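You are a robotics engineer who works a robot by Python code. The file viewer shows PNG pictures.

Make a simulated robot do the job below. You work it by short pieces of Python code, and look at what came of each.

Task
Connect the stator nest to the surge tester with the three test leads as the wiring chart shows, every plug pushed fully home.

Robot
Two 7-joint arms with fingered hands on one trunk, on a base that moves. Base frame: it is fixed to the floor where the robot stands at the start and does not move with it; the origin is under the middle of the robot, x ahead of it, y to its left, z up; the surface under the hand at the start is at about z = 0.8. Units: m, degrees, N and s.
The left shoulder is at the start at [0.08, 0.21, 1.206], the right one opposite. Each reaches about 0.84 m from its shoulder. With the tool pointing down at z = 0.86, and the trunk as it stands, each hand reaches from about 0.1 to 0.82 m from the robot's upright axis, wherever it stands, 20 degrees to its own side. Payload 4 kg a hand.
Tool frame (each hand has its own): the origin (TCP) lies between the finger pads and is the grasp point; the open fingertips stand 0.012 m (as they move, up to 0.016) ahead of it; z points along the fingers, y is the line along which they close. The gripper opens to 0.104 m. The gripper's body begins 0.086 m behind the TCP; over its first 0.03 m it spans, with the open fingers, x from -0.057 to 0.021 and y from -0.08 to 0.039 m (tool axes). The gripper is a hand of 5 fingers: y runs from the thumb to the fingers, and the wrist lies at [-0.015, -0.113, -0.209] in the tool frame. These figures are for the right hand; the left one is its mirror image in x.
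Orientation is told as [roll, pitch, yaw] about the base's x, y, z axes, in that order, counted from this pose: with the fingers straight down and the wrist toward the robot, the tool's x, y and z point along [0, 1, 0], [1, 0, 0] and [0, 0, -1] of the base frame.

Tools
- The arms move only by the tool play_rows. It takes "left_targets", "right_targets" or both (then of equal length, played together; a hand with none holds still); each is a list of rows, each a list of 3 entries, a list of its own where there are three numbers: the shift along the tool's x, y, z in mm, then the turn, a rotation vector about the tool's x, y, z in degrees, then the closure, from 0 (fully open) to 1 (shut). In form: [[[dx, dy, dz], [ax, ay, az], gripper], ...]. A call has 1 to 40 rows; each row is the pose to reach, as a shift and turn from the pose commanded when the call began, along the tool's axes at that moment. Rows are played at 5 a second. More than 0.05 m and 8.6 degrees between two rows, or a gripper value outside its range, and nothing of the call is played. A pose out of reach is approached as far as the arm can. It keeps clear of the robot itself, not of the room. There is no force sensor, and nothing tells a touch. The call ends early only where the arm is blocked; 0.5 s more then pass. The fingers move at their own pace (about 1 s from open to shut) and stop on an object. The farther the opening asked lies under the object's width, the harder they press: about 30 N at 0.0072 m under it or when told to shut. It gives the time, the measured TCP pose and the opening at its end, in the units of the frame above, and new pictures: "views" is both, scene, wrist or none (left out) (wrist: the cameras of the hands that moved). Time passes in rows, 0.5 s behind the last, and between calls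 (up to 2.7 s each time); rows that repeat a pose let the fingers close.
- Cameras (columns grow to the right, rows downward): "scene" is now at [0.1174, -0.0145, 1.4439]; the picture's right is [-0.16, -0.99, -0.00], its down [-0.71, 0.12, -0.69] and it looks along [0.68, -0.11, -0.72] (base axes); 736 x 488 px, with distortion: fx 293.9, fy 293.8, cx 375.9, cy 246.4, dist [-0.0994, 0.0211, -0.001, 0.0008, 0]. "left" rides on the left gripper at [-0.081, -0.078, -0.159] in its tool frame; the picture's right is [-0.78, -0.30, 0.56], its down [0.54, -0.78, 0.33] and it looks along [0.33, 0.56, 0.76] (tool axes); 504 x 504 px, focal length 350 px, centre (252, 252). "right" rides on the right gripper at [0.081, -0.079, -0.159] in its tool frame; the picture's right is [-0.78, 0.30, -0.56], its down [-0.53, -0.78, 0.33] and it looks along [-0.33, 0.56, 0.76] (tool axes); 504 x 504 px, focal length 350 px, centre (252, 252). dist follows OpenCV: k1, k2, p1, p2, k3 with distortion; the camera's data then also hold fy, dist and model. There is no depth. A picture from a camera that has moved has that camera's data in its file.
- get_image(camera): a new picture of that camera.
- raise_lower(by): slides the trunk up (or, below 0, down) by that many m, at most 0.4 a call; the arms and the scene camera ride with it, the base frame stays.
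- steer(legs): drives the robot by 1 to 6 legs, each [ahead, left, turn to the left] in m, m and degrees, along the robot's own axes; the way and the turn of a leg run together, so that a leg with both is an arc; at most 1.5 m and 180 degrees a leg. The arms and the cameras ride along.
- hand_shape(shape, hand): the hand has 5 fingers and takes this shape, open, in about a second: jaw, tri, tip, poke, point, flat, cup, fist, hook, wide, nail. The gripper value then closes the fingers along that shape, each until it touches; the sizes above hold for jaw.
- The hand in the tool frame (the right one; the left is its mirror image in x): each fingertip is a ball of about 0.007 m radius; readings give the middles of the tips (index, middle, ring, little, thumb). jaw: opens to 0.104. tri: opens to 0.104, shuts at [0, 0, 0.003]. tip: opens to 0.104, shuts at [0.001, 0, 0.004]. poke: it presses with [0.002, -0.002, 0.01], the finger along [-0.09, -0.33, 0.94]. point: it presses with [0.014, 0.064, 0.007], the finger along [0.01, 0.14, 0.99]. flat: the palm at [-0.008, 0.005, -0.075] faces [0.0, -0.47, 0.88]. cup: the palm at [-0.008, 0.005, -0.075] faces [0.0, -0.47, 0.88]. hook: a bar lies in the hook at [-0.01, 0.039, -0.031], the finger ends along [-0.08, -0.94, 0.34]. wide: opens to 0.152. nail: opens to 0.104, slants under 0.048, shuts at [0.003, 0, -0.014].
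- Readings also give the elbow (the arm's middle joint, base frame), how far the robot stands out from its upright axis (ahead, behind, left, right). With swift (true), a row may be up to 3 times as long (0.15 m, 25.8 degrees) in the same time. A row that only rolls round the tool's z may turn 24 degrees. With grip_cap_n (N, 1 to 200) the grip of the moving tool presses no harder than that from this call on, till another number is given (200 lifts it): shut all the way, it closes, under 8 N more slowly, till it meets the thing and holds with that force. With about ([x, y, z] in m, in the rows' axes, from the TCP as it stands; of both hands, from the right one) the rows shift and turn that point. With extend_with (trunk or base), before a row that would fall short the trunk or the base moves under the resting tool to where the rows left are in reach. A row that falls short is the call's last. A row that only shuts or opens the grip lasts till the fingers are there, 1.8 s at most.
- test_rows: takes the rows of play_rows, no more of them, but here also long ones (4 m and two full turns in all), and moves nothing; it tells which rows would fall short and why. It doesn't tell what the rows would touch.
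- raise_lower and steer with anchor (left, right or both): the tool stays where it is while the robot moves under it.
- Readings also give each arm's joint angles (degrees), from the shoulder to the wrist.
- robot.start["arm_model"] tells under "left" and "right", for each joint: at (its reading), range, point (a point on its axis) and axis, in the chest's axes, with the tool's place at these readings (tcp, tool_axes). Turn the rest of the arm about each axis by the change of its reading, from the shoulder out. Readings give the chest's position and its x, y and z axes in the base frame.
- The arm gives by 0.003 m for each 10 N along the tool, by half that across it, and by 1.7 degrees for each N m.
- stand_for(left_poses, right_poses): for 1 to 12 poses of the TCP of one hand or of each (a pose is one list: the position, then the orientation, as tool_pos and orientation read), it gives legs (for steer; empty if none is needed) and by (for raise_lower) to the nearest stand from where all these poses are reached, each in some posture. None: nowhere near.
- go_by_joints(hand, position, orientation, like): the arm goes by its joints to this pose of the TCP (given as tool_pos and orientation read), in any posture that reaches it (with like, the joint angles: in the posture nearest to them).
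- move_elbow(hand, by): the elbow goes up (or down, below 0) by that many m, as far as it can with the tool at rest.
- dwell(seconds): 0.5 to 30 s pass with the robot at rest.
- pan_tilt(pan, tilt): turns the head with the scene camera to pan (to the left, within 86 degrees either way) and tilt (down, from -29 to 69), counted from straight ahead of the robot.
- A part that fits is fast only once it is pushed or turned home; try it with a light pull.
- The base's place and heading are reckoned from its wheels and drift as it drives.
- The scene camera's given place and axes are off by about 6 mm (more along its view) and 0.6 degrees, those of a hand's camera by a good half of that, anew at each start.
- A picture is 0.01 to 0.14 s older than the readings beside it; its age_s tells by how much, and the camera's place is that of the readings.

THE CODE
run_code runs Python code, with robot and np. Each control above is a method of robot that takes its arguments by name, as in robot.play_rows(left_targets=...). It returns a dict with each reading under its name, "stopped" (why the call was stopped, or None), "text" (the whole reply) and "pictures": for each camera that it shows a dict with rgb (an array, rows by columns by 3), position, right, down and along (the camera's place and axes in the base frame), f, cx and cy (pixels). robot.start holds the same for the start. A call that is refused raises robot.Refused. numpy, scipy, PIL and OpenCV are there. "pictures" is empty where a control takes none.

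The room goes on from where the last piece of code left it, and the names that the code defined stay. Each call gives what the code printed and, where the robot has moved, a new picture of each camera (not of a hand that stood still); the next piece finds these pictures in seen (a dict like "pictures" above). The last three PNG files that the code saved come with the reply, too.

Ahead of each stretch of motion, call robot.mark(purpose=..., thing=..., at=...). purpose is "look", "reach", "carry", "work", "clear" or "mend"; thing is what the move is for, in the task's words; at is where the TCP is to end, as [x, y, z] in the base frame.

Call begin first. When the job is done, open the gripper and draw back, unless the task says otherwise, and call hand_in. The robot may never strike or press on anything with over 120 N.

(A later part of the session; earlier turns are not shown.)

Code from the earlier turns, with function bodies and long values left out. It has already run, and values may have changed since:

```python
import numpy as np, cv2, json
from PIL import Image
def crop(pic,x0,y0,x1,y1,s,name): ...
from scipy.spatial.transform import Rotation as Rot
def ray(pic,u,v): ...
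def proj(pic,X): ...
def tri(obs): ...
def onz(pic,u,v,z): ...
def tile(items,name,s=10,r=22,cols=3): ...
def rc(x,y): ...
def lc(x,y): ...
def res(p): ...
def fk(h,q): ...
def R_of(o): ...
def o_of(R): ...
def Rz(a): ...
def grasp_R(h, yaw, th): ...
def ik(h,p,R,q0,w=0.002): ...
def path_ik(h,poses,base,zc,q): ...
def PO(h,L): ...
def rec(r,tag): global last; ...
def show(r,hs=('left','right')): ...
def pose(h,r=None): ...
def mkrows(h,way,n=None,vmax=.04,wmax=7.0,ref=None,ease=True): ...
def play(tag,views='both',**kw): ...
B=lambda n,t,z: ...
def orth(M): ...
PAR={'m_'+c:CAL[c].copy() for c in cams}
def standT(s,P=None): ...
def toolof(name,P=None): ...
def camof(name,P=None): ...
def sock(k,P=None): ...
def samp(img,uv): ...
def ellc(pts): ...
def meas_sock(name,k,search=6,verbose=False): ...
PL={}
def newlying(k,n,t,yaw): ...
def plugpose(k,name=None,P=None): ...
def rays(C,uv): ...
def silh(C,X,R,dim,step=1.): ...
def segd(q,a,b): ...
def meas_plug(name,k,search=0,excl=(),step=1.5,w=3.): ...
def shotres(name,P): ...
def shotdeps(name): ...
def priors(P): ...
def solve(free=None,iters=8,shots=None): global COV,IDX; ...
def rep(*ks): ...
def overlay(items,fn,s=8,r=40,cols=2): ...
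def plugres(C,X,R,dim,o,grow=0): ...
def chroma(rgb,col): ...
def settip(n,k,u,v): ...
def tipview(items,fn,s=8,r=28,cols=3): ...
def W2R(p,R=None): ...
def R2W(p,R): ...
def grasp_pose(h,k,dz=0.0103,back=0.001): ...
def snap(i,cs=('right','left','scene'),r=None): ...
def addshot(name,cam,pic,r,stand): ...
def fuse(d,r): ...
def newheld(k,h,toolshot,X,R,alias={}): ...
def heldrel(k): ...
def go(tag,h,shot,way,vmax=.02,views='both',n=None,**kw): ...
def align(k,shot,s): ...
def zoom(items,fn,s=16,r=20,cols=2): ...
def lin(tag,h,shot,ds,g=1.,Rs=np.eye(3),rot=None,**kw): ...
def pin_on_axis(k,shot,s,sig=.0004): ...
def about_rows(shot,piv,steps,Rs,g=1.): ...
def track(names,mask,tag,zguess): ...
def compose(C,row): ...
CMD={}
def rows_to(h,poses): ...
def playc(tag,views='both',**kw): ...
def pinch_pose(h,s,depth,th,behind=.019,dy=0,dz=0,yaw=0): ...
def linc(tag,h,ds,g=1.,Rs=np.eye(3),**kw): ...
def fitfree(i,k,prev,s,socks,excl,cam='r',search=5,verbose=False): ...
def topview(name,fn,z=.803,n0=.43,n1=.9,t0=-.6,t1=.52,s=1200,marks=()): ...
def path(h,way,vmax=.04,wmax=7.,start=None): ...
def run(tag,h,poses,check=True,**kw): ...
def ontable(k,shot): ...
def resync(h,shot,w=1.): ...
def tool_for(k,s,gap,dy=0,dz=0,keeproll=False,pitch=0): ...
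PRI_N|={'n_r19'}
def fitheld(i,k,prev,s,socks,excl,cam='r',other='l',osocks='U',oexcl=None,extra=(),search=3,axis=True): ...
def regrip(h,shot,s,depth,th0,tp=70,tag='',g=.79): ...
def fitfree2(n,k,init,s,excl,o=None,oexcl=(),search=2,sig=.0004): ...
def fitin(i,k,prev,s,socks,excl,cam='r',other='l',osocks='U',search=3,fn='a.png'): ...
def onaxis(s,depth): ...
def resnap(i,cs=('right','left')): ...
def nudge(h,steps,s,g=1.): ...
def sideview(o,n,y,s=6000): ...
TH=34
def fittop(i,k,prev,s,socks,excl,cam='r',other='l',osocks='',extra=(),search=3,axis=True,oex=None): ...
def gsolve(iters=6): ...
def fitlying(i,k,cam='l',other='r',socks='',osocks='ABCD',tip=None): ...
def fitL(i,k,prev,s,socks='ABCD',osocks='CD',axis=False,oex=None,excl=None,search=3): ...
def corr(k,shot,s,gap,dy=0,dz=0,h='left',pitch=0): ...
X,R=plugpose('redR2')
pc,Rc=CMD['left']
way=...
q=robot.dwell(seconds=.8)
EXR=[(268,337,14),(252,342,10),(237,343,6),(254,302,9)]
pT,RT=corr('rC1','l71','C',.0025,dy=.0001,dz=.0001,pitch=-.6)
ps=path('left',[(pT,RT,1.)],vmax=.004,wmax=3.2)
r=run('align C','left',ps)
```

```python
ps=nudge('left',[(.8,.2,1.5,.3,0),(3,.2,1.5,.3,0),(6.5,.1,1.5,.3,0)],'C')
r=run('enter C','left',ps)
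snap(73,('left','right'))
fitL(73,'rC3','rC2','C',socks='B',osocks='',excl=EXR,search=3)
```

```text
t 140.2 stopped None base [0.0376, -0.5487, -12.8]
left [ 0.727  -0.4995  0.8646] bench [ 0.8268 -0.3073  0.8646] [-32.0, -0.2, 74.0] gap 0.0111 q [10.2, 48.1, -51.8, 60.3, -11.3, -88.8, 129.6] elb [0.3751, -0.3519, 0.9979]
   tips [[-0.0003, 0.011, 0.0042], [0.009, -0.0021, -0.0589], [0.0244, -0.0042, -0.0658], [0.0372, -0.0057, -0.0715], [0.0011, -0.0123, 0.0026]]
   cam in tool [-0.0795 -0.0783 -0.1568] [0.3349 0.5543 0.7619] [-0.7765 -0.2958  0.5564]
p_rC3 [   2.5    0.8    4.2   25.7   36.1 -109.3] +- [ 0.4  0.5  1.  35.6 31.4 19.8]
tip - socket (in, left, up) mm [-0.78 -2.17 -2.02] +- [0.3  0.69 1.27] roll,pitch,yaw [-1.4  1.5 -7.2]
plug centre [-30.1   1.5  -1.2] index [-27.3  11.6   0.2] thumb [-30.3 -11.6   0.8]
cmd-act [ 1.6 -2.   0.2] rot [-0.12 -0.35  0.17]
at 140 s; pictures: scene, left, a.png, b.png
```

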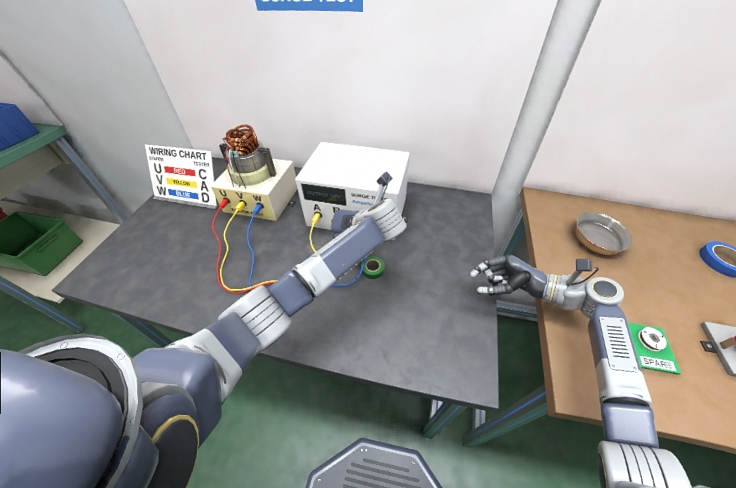

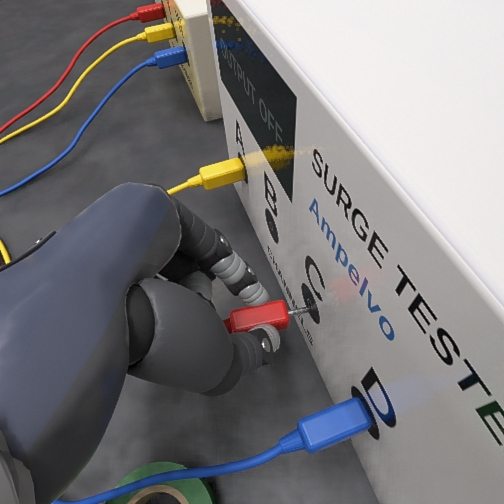

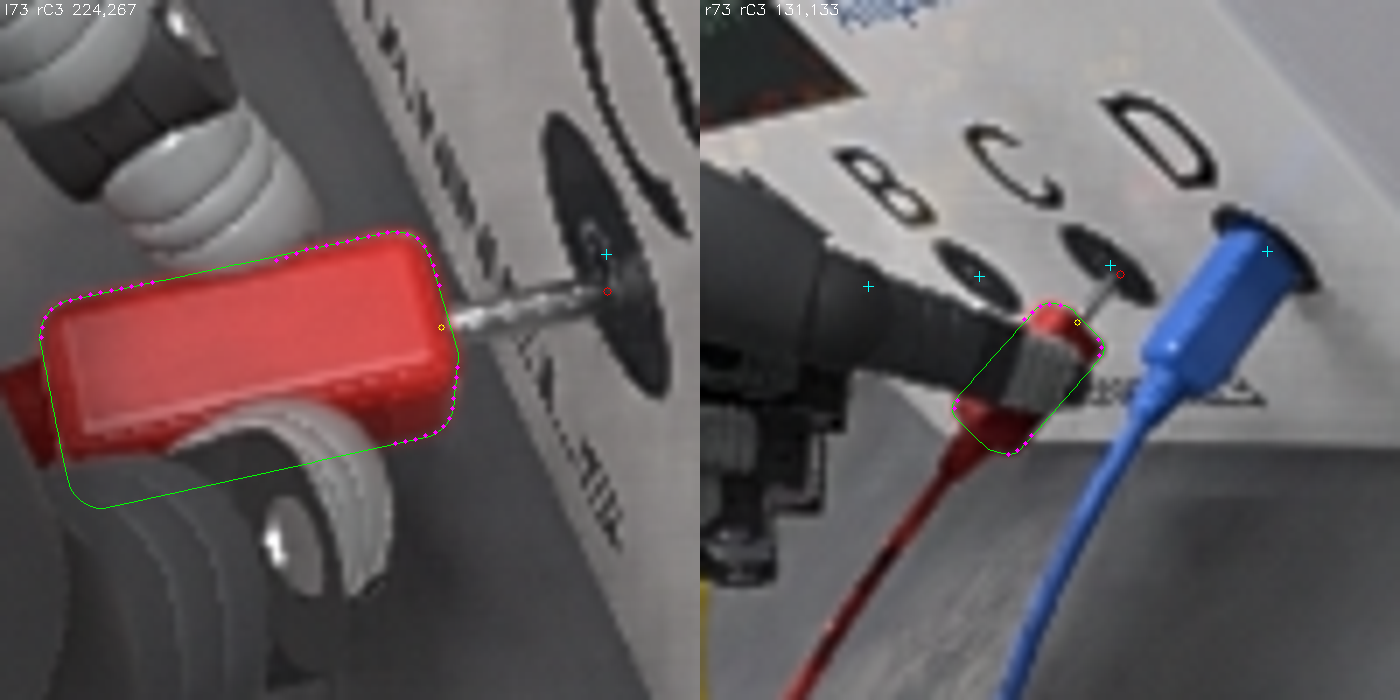

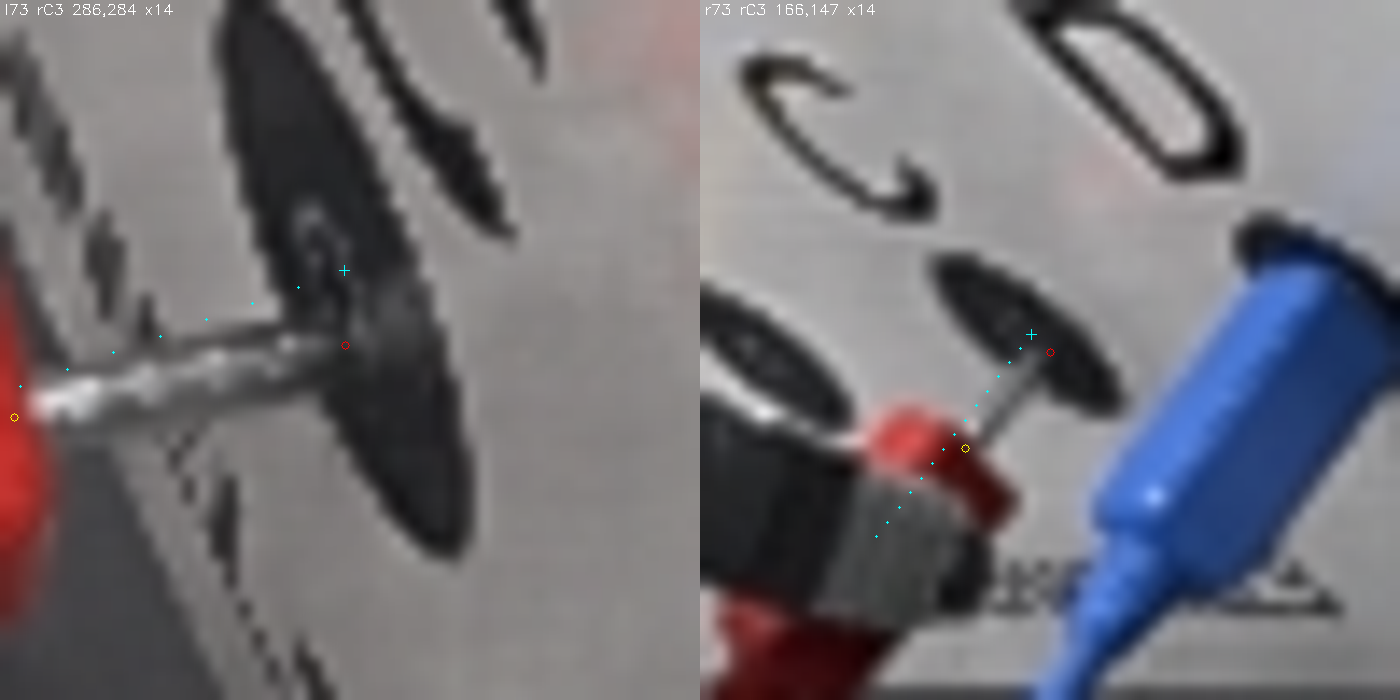

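```python
ps=nudge('left',[(-6,.5,.2,0,0)],'C')
robot.mark(purpose='mend',thing="red plug's pin missed the hole of C: back off",at=W2R(ps[-1][0]).tolist())
r=run('back C','left',ps)
snap(74,('left','right'))
fitL(74,'rC4','rC3','C',socks='BC',osocks='C',excl=EXR,search=4)
```

```text
t 141.0 stopped None base [0.0378, -0.5488, -12.8]
left [ 0.7231 -0.4994  0.8644] bench [ 0.823  -0.3082  0.8644] [-32.3, 0.0, 74.0] gap 0.0105 q [10.9, 47.3, -52.0, 62.0, -11.8, -89.4, 129.5] elb [0.372, -0.3472, 0.9923]
   tips [[-0.0003, 0.011, 0.0042], [0.009, -0.0021, -0.0589], [0.0244, -0.0042, -0.0658], [0.0372, -0.0057, -0.0715], [-0.002, -0.0132, 0.0036]]
   cam in tool [-0.0822 -0.0789 -0.1576] [0.3342 0.5551 0.7617] [-0.7751 -0.2979  0.5572]
p_rC4 [  0.9   0.    4.8 -10.  -44.2 118.3] +- [ 0.3  0.3  0.6 33.7 28.7 17.3]
tip - socket (in, left, up) mm [-1.86 -0.51  0.47] +- [0.19 0.52 0.99] roll,pitch,yaw [-2.1 -1.1 -0.4]
plug centre [-31.4  -0.3  -0.1] index [-30.3  10.6   1. ] thumb [-30.1 -13.6   2.4]
cmd-act [-1.4 -0.5 -0.4] rot [ 0.06 -0.09  0.22]
at 141 s; pictures: scene, left, a.png, b.png
```

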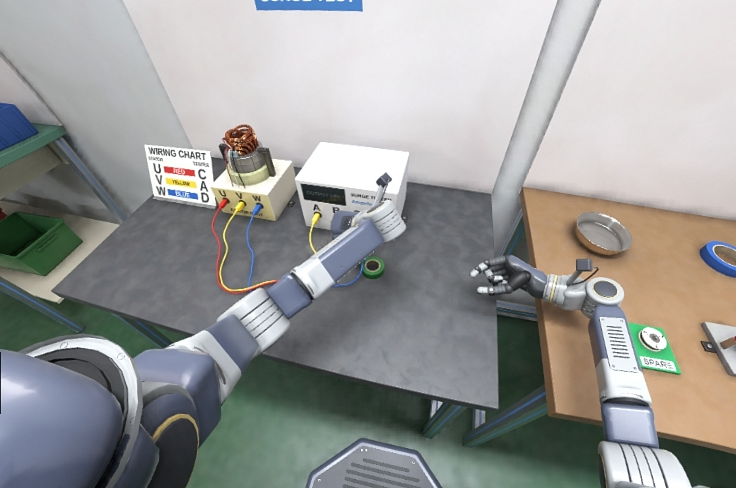

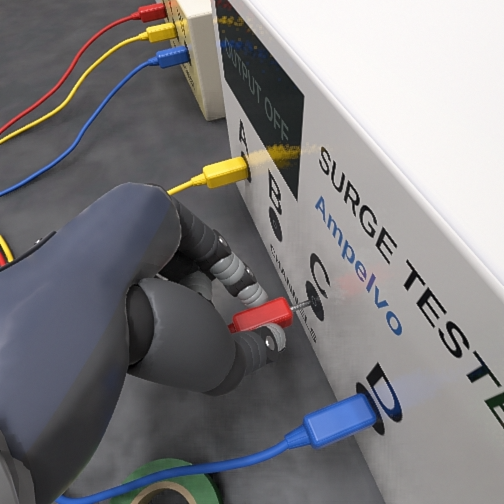

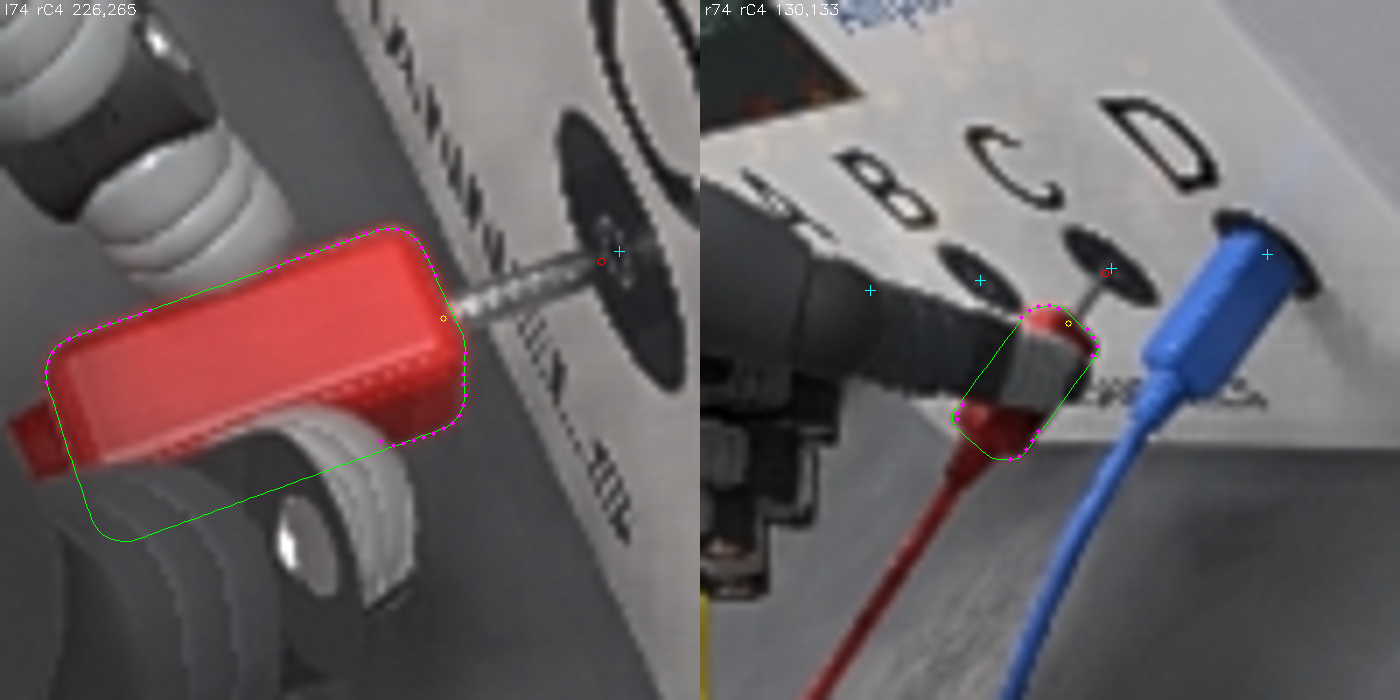

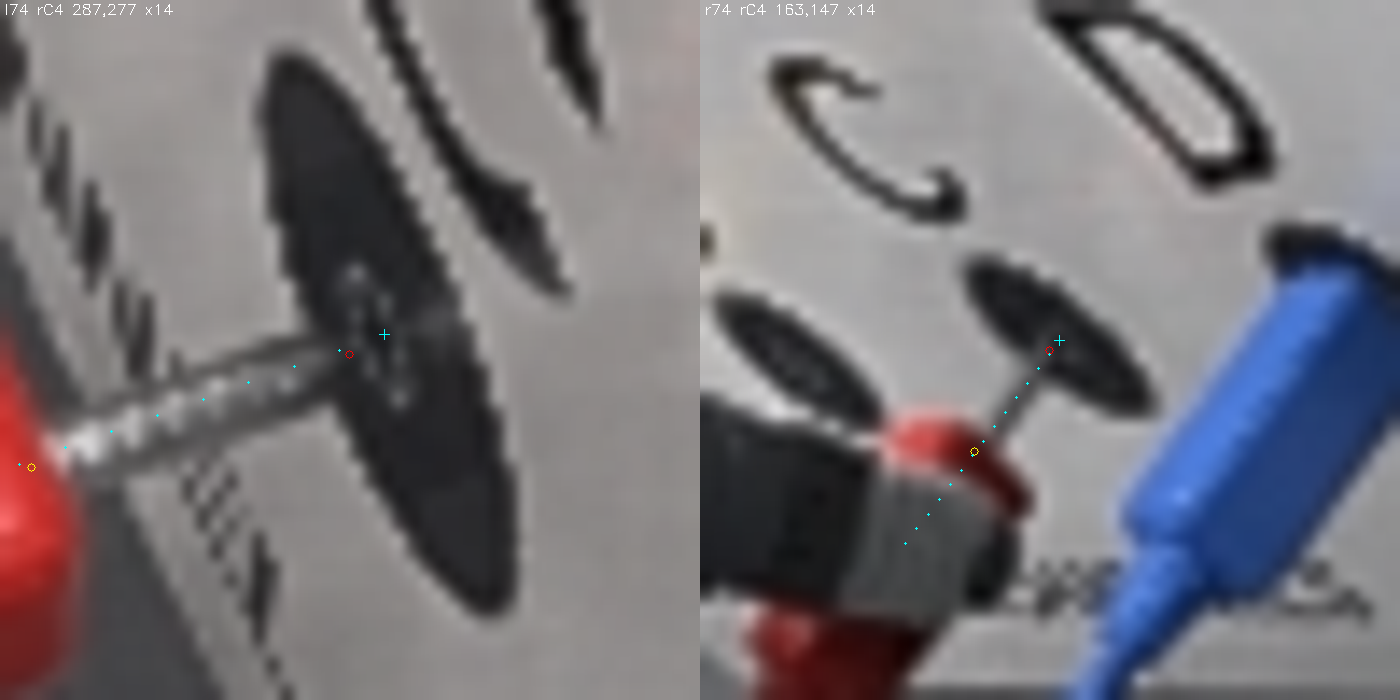

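```python
ps=nudge('left',[(1.2,.4,0,0,0),(2.8,.4,0,0,0),(4.5,.3,0,0,0)],'C')
robot.mark(purpose='work',thing="red lead's plug into tester socket C",at=W2R(ps[-1][0]).tolist())
r=run('enter C2','left',ps)
snap(75,('left','right'))
fitL(75,'rC5','rC4','C',socks='B',osocks='C',excl=EXR,search=3)
```

```text
t 142.2 stopped None base [0.0377, -0.5487, -12.8]
left [ 0.7274 -0.501   0.8637] bench [ 0.8275 -0.3087  0.8637] [-32.1, 0.0, 73.9] gap 0.011 q [10.2, 48.0, -51.7, 60.5, -11.5, -88.7, 129.6] elb [0.3753, -0.352, 0.9981]
   tips [[-0.0003, 0.011, 0.0042], [0.009, -0.0021, -0.0589], [0.0244, -0.0042, -0.0658], [0.0372, -0.0057, -0.0715], [-0.0014, -0.0123, 0.0034]]
   cam in tool [-0.0814 -0.079  -0.1574] [0.3337 0.5549 0.762 ] [-0.7762 -0.297   0.5561]
p_rC5 [  1.   -0.2   4.3 -15.8 -16.   28.1] +- [ 0.3  0.3  0.6 34.2 29.1 18. ]
tip - socket (in, left, up) mm [ 1.92 -0.12  0.44] +- [0.24 0.6  1.03] roll,pitch,yaw [-3.1 -1.8  1.2]
plug centre [-27.6  -0.7  -0.5] index [-26.1  10.4   0.3] thumb [-26.6 -12.9   1.6]
cmd-act [-1.   0.   0.3] rot [ 0.06 -0.25  0.28]
at 142 s; pictures: scene, left, a.png, b.png
```

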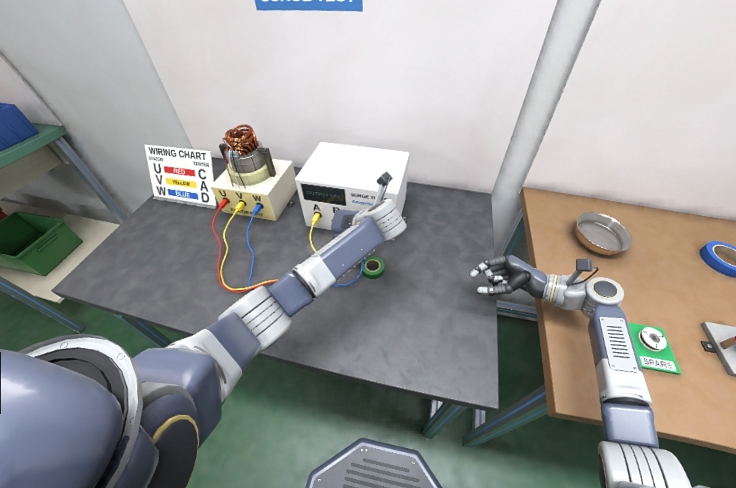

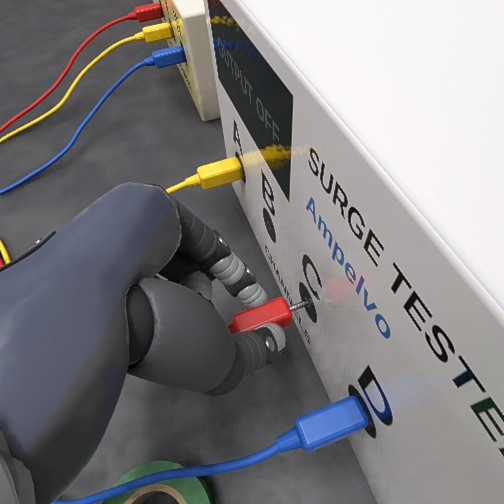

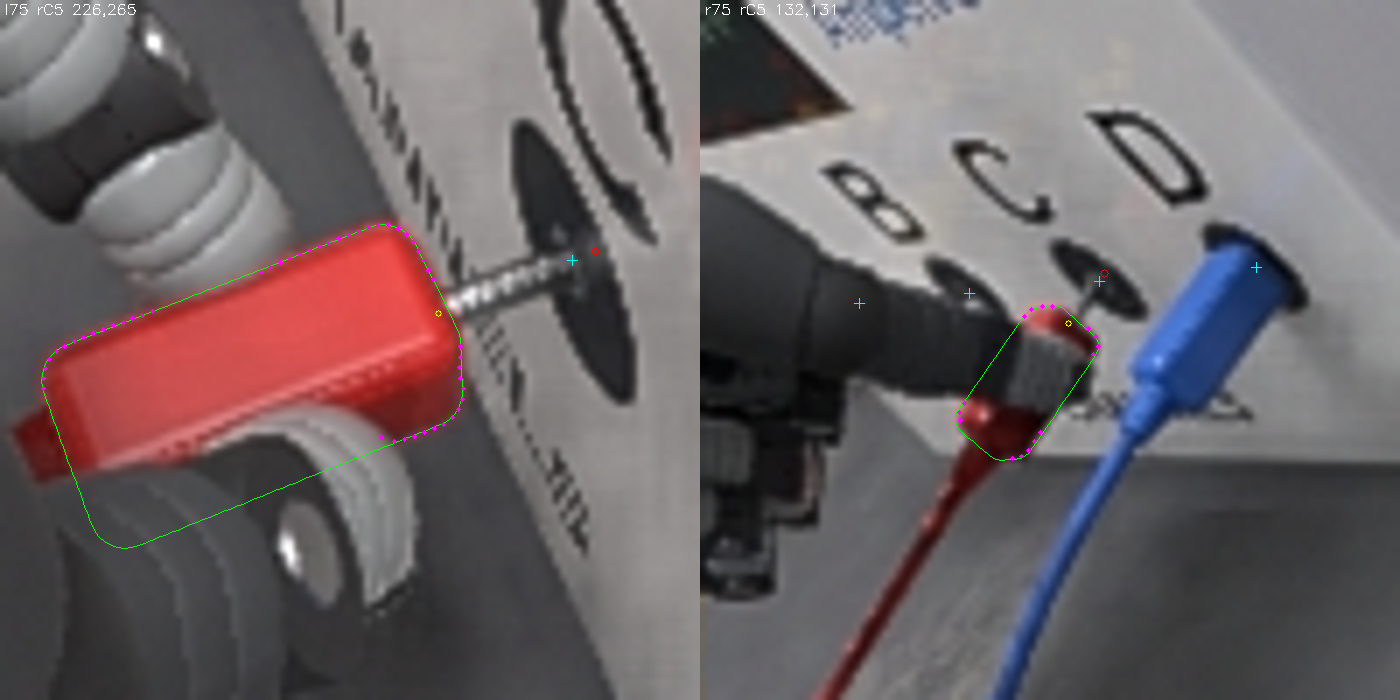

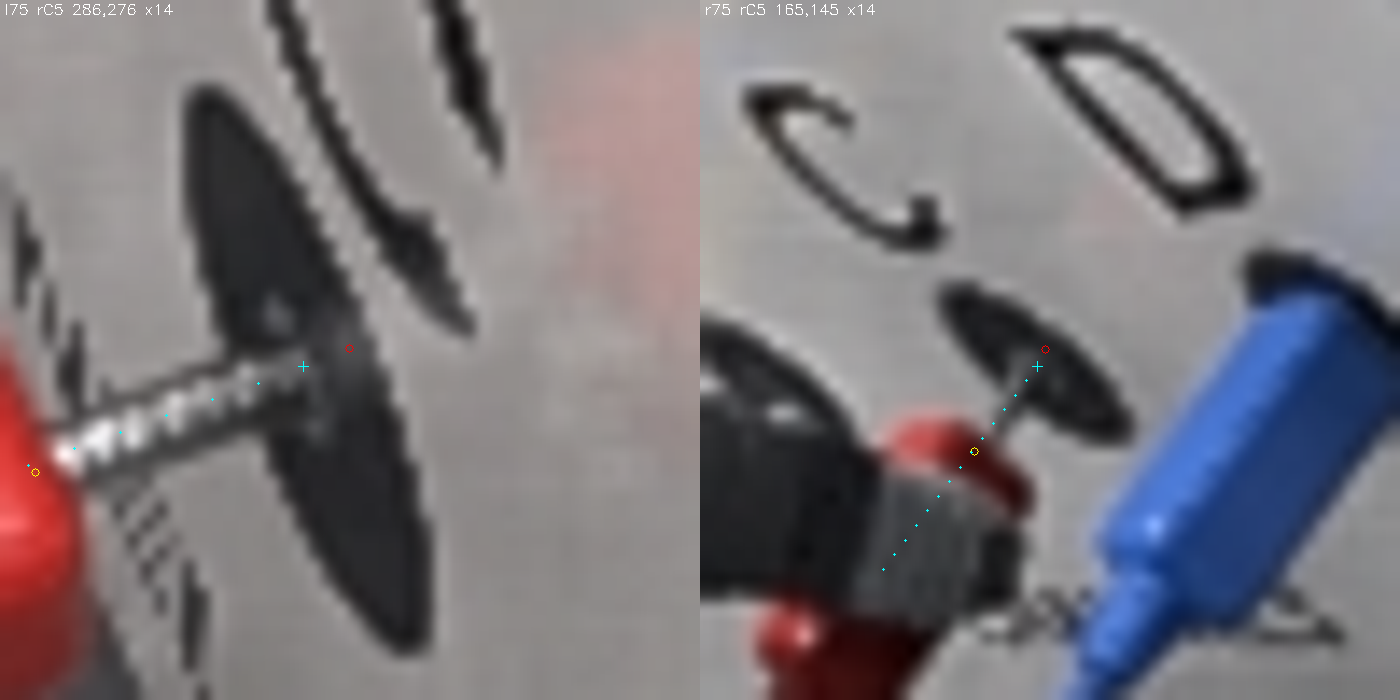

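```python
ps=nudge('left',[(3.5,0,.6,0,0),(7,-.2,.7,0,0)],'C')
r=run('push C 1','left',ps)
snap(76,('left','right'))
fitL(76,'rC6','rC5','C',socks='B',osocks='',excl=EXR,search=3,axis=True)
```

```text
t 143.1 stopped None base [0.0377, -0.5487, -12.8]
left [ 0.7333 -0.5021  0.8643] bench [ 0.8335 -0.3083  0.8643] [-32.1, -0.2, 74.1] gap 0.011 q [9.4, 49.1, -51.2, 58.5, -11.1, -88.0, 129.5] elb [0.3801, -0.3565, 1.0028]
   tips [[-0.0009, 0.0116, 0.0031], [0.009, -0.0021, -0.0589], [0.0244, -0.0042, -0.0658], [0.0372, -0.0057, -0.0715], [-0.0002, -0.0117, 0.0031]]
   cam in tool [-0.0812 -0.0773 -0.1579] [0.334  0.5547 0.7621] [-0.7758 -0.2972  0.5565]
p_rC6 [  2.4   0.2   3.9  11.5  41.7 -53.1] +- [ 0.3  0.4  0.8 33.9 26.9 17.7]
tip - socket (in, left, up) mm [ 6.42 -0.01 -0.02] +- [0.24 0.35 0.49] roll,pitch,yaw [-2.2  0.5 -1.8]
plug centre [-23.1   0.9   0.2] index [-20.3  12.2   2.7] thumb [-21.8 -11.1   2.2]
cmd-act [ 0.1 -1.3 -0.1] rot [-0.15 -0.25  0.1 ]
at 143 s; pictures: scene, left, a.png, b.png
```

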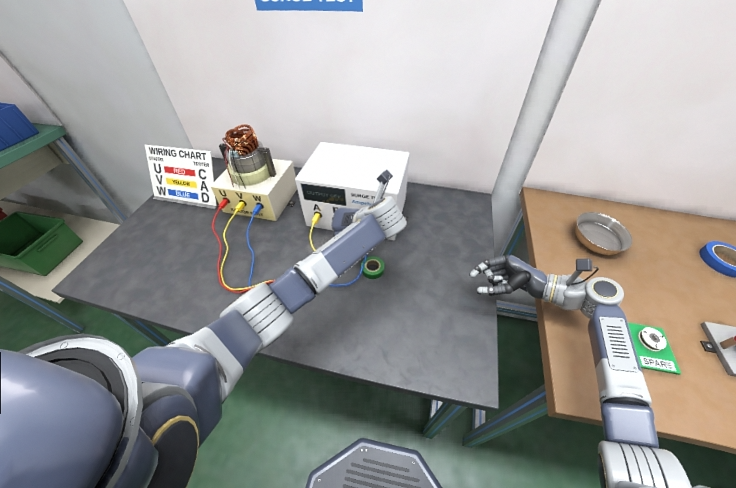

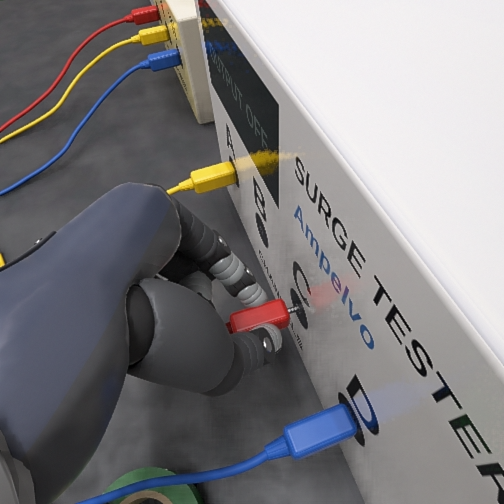

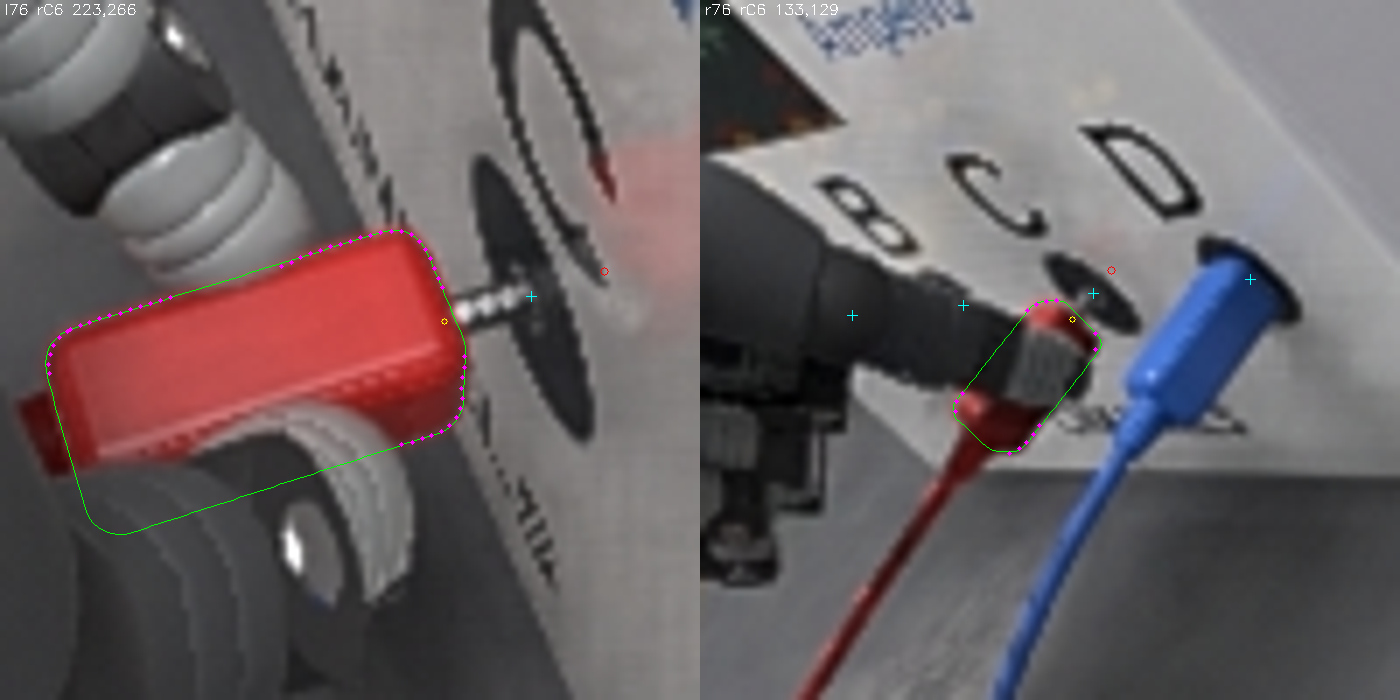

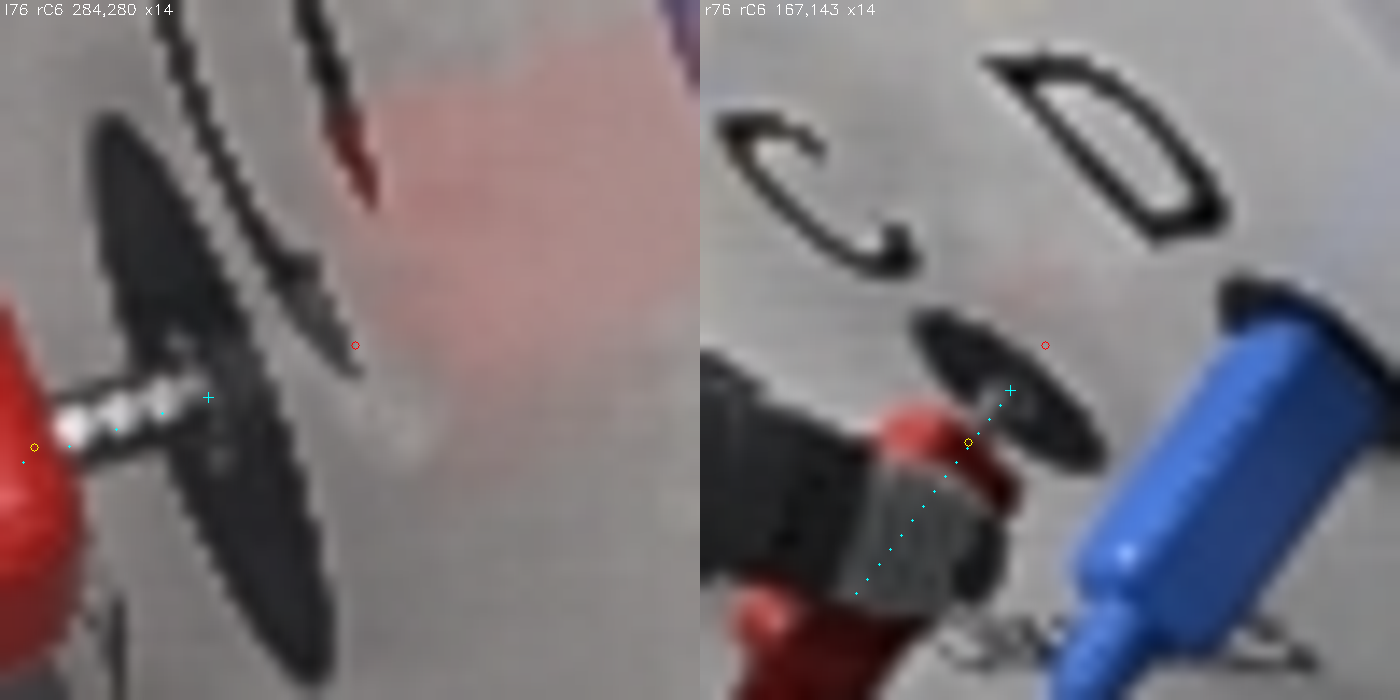

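```python
ps=nudge('left',[(1.5,-.8,0,0,0),(4.5,-1.3,0,0,0),(7.5,-1.8,0,0,0)],'C')
r=run('push C 2','left',ps,grip_cap_n=200)
snap(77,('left','right'))
fitL(77,'rC7','rC6','C',socks='B',osocks='',excl=EXR,search=4,axis=True)
```

```text
t 144.2 stopped None base [0.0376, -0.5487, -12.8]
left [ 0.7361 -0.5022  0.8643] bench [ 0.8363 -0.3077  0.8643] [-31.9, 0.0, 74.3] gap 0.0096 q [8.4, 50.0, -50.6, 56.5, -10.7, -87.5, 129.6] elb [0.382, -0.3581, 1.0041]
   tips [[-0.0008, 0.0107, 0.0042], [0.009, -0.0021, -0.0589], [0.0244, -0.0042, -0.0658], [0.0372, -0.0057, -0.0715], [0.0021, -0.01, 0.0015]]
   cam in tool [-0.0819 -0.0788 -0.1574] [0.3358 0.5573 0.7593] [-0.7743 -0.2958  0.5595]
p_rC7 [  4.    1.5   3.4  -0.3 -13.8 -54.8] +- [ 0.3  0.4  0.8 36.7 27.6 18. ]
tip - socket (in, left, up) mm [ 7.12 -0.19 -0.02] +- [0.23 0.36 0.51] roll,pitch,yaw [-2.3 -0.2 -4.6]
plug centre [-22.3   2.2  -0.1] index [-17.5  11.3   1.8] thumb [-22.1  -9.3   2.5]
cmd-act [ 5.1 -3.1 -0.2] rot [-0.05 -0.53 -0.16]
at 144 s; pictures: scene, a.png, b.png
```

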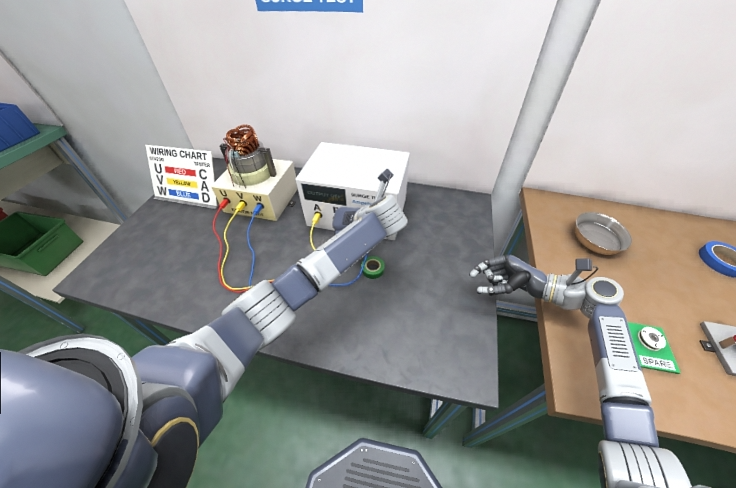

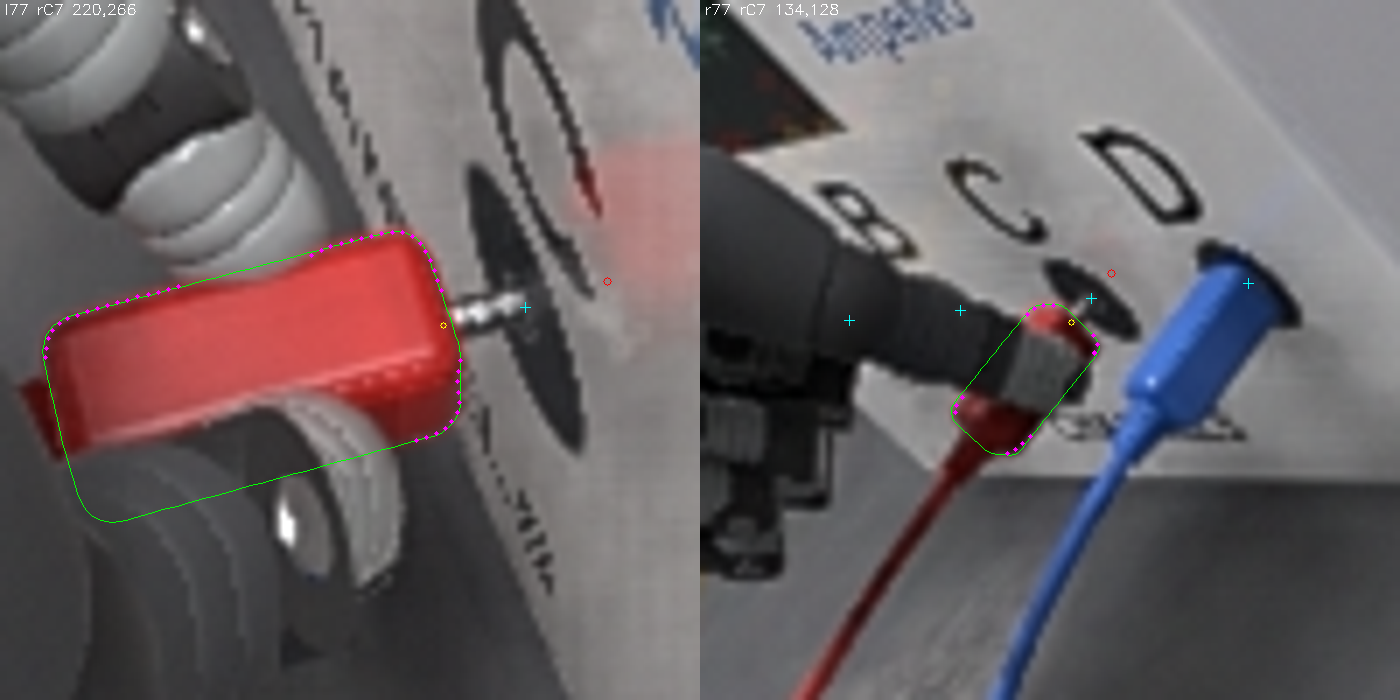

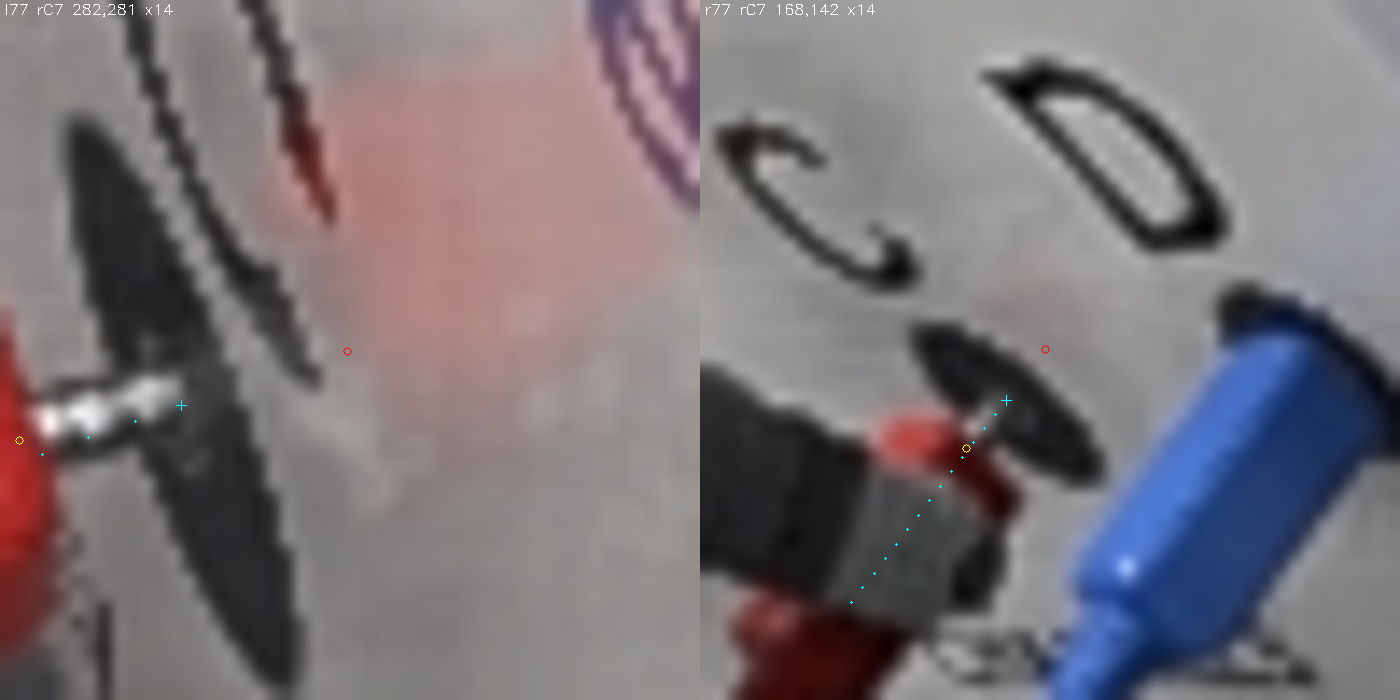

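```python
ps=nudge('left',[(0,-1.5,0,1.5,0),(.5,-2.8,0,3,0)],'C')
r=run('push C 3','left',ps)
snap(78,('left','right'))
fitL(78,'rC8','rC7','C',socks='B',osocks='',excl=EXR,search=4,axis=True)
```

```text
t 145.1 stopped None base [0.0378, -0.5487, -12.8]
left [ 0.739  -0.5051  0.8649] bench [ 0.8398 -0.3099  0.8649] [-32.2, -0.2, 77.3] gap 0.0091 q [6.1, 51.3, -49.6, 53.2, -11.0, -88.7, 132.6] elb [0.387, -0.3721, 1.0092]
   tips [[-0.0008, 0.0107, 0.0042], [0.009, -0.0021, -0.0589], [0.0244, -0.0042, -0.0658], [0.0372, -0.0057, -0.0715], [0.0012, -0.0116, 0.0015]]
   cam in tool [-0.0807 -0.0787 -0.1579] [0.3361 0.5558 0.7604] [-0.7755 -0.2949  0.5584]
p_rC8 [ 2.9  1.4  3.8  4.9  7.4 30.8] +- [ 0.3  0.4  0.7 35.1 27.9 18.4]
tip - socket (in, left, up) mm [12.05 -0.04 -0.03] +- [0.23 0.4  0.58] roll,pitch,yaw [-1.9  0.   0.1]
plug centre [-17.5  -0.1  -0. ] index [-14.3   9.2   1.7] thumb [-17.  -13.2   2.8]
cmd-act [ 1.9 -3.8 -0.1] rot [-0.15 -0.21 -0.17]
at 145 s; pictures: scene, left, a.png, b.png
```

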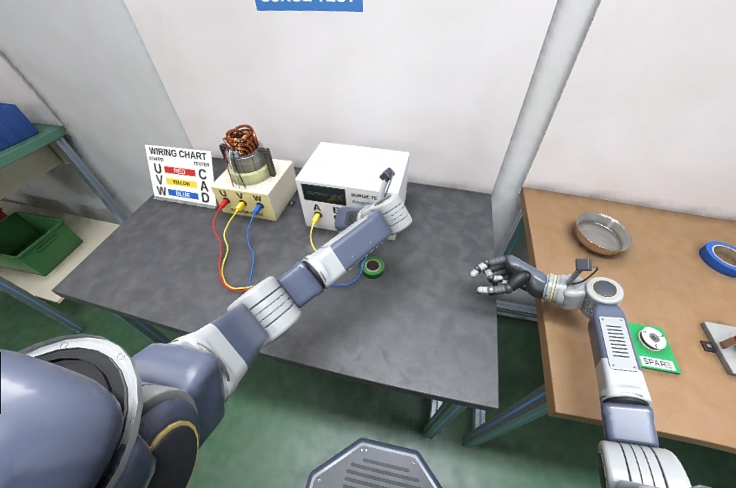

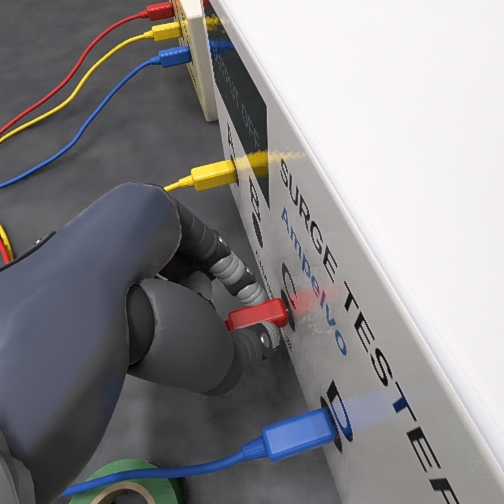

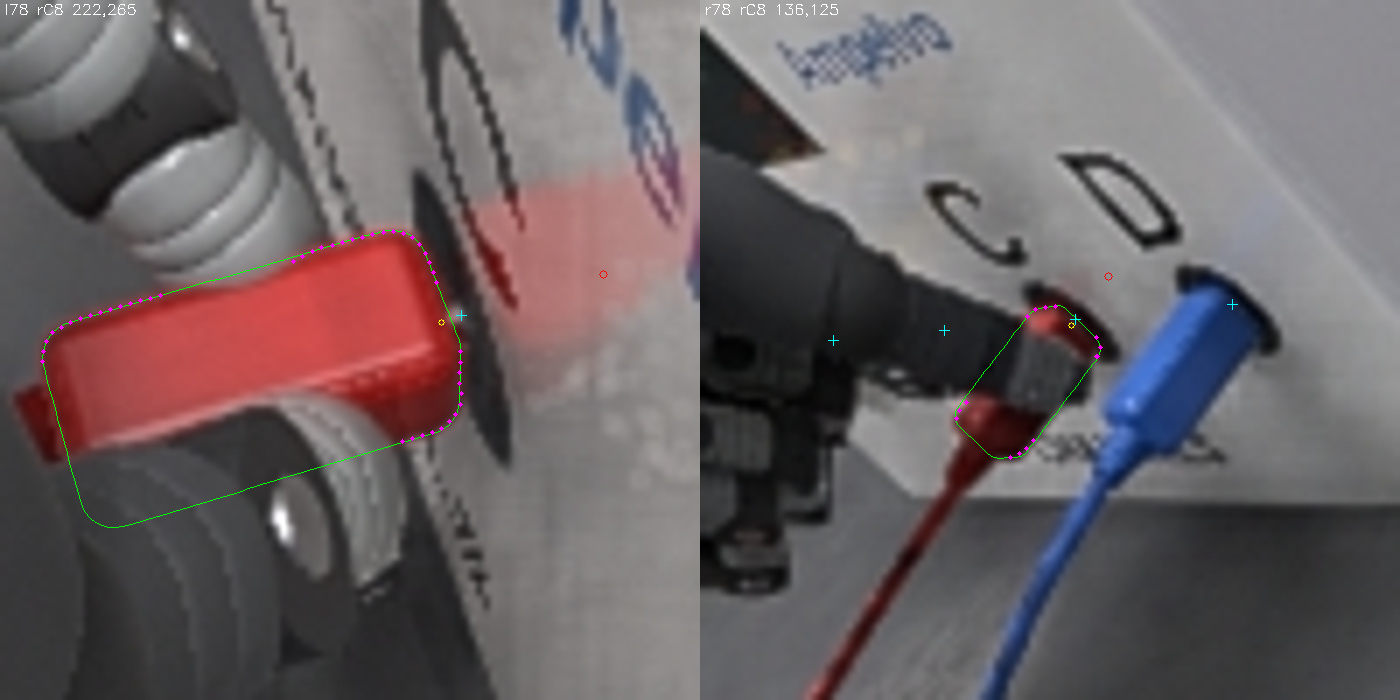

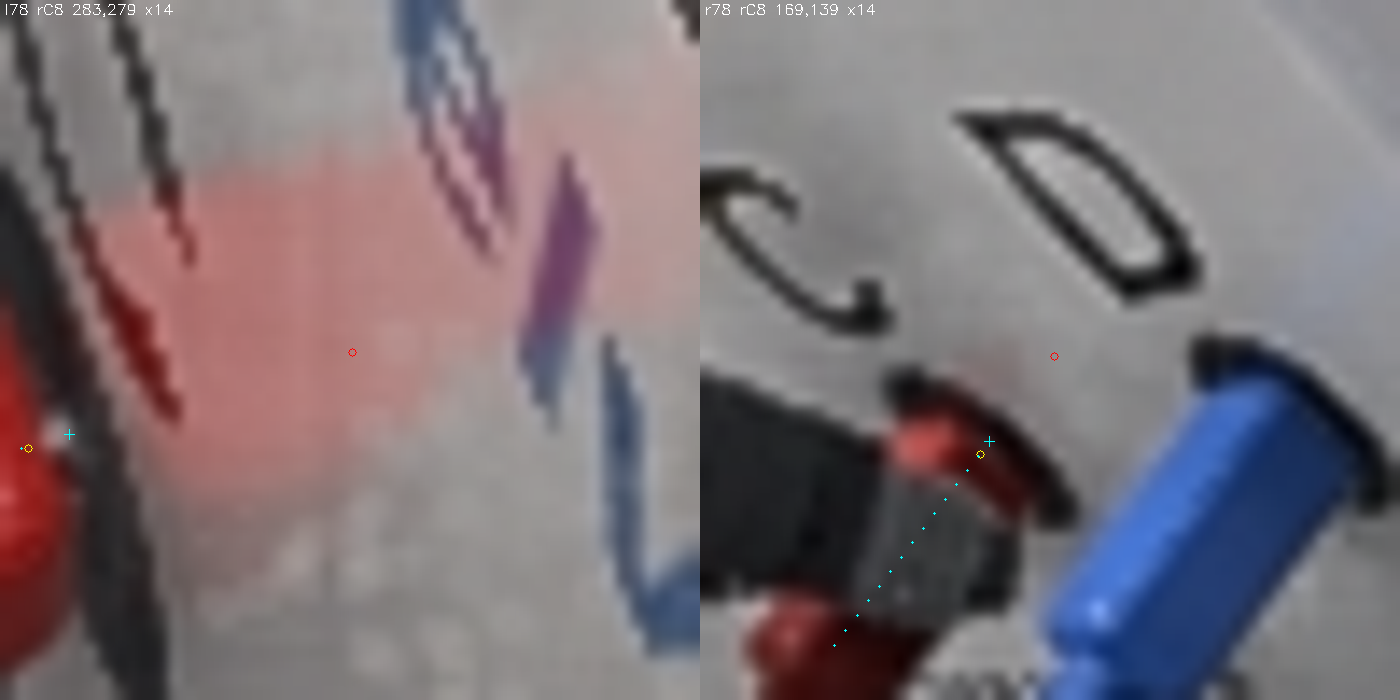

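```python
ps=nudge('left',[(2.5,-.1,0,0,0),(5.5,-.7,0,0,0)],'C')
r=run('push C 4','left',ps)
snap(79,('left','right'))
fitL(79,'rC9','rC8','C',socks='B',osocks='',excl=EXR,search=3,axis=True)
```

```text
t 145.9 stopped None base [0.0376, -0.5487, -12.8]
left [ 0.7423 -0.5056  0.8658] bench [ 0.8431 -0.3095  0.8658] [-31.9, -0.2, 77.6] gap 0.0091 q [5.2, 52.1, -49.3, 51.5, -10.6, -88.3, 132.7] elb [0.3876, -0.3734, 1.0127]
   tips [[-0.001, 0.0125, 0.004], [0.009, -0.0021, -0.0589], [0.0244, -0.0042, -0.0658], [0.0372, -0.0057, -0.0715], [0.001, -0.0095, 0.0021]]
   cam in tool [-0.0796 -0.0798 -0.158 ] [0.334  0.5552 0.7617] [-0.7759 -0.297   0.5566]
p_rC9 [ 3.9  1.8  3.8  2.1 -0.4 -8.5] +- [ 0.3  0.4  0.7 36.  29.  18.7]
tip - socket (in, left, up) mm [ 1.335e+01  6.000e-02 -1.000e-02] +- [0.23 0.41 0.62] roll,pitch,yaw [-1.8  0.2 -0.1]
plug centre [-16.2   0.1   0.1] index [-12.2  10.8   2.6] thumb [-14.3 -11.2   3. ]
cmd-act [ 5.2 -4.4 -0.7] rot [-0.14 -0.46 -0.43]
at 146 s; pictures: scene, a.png, b.png
```

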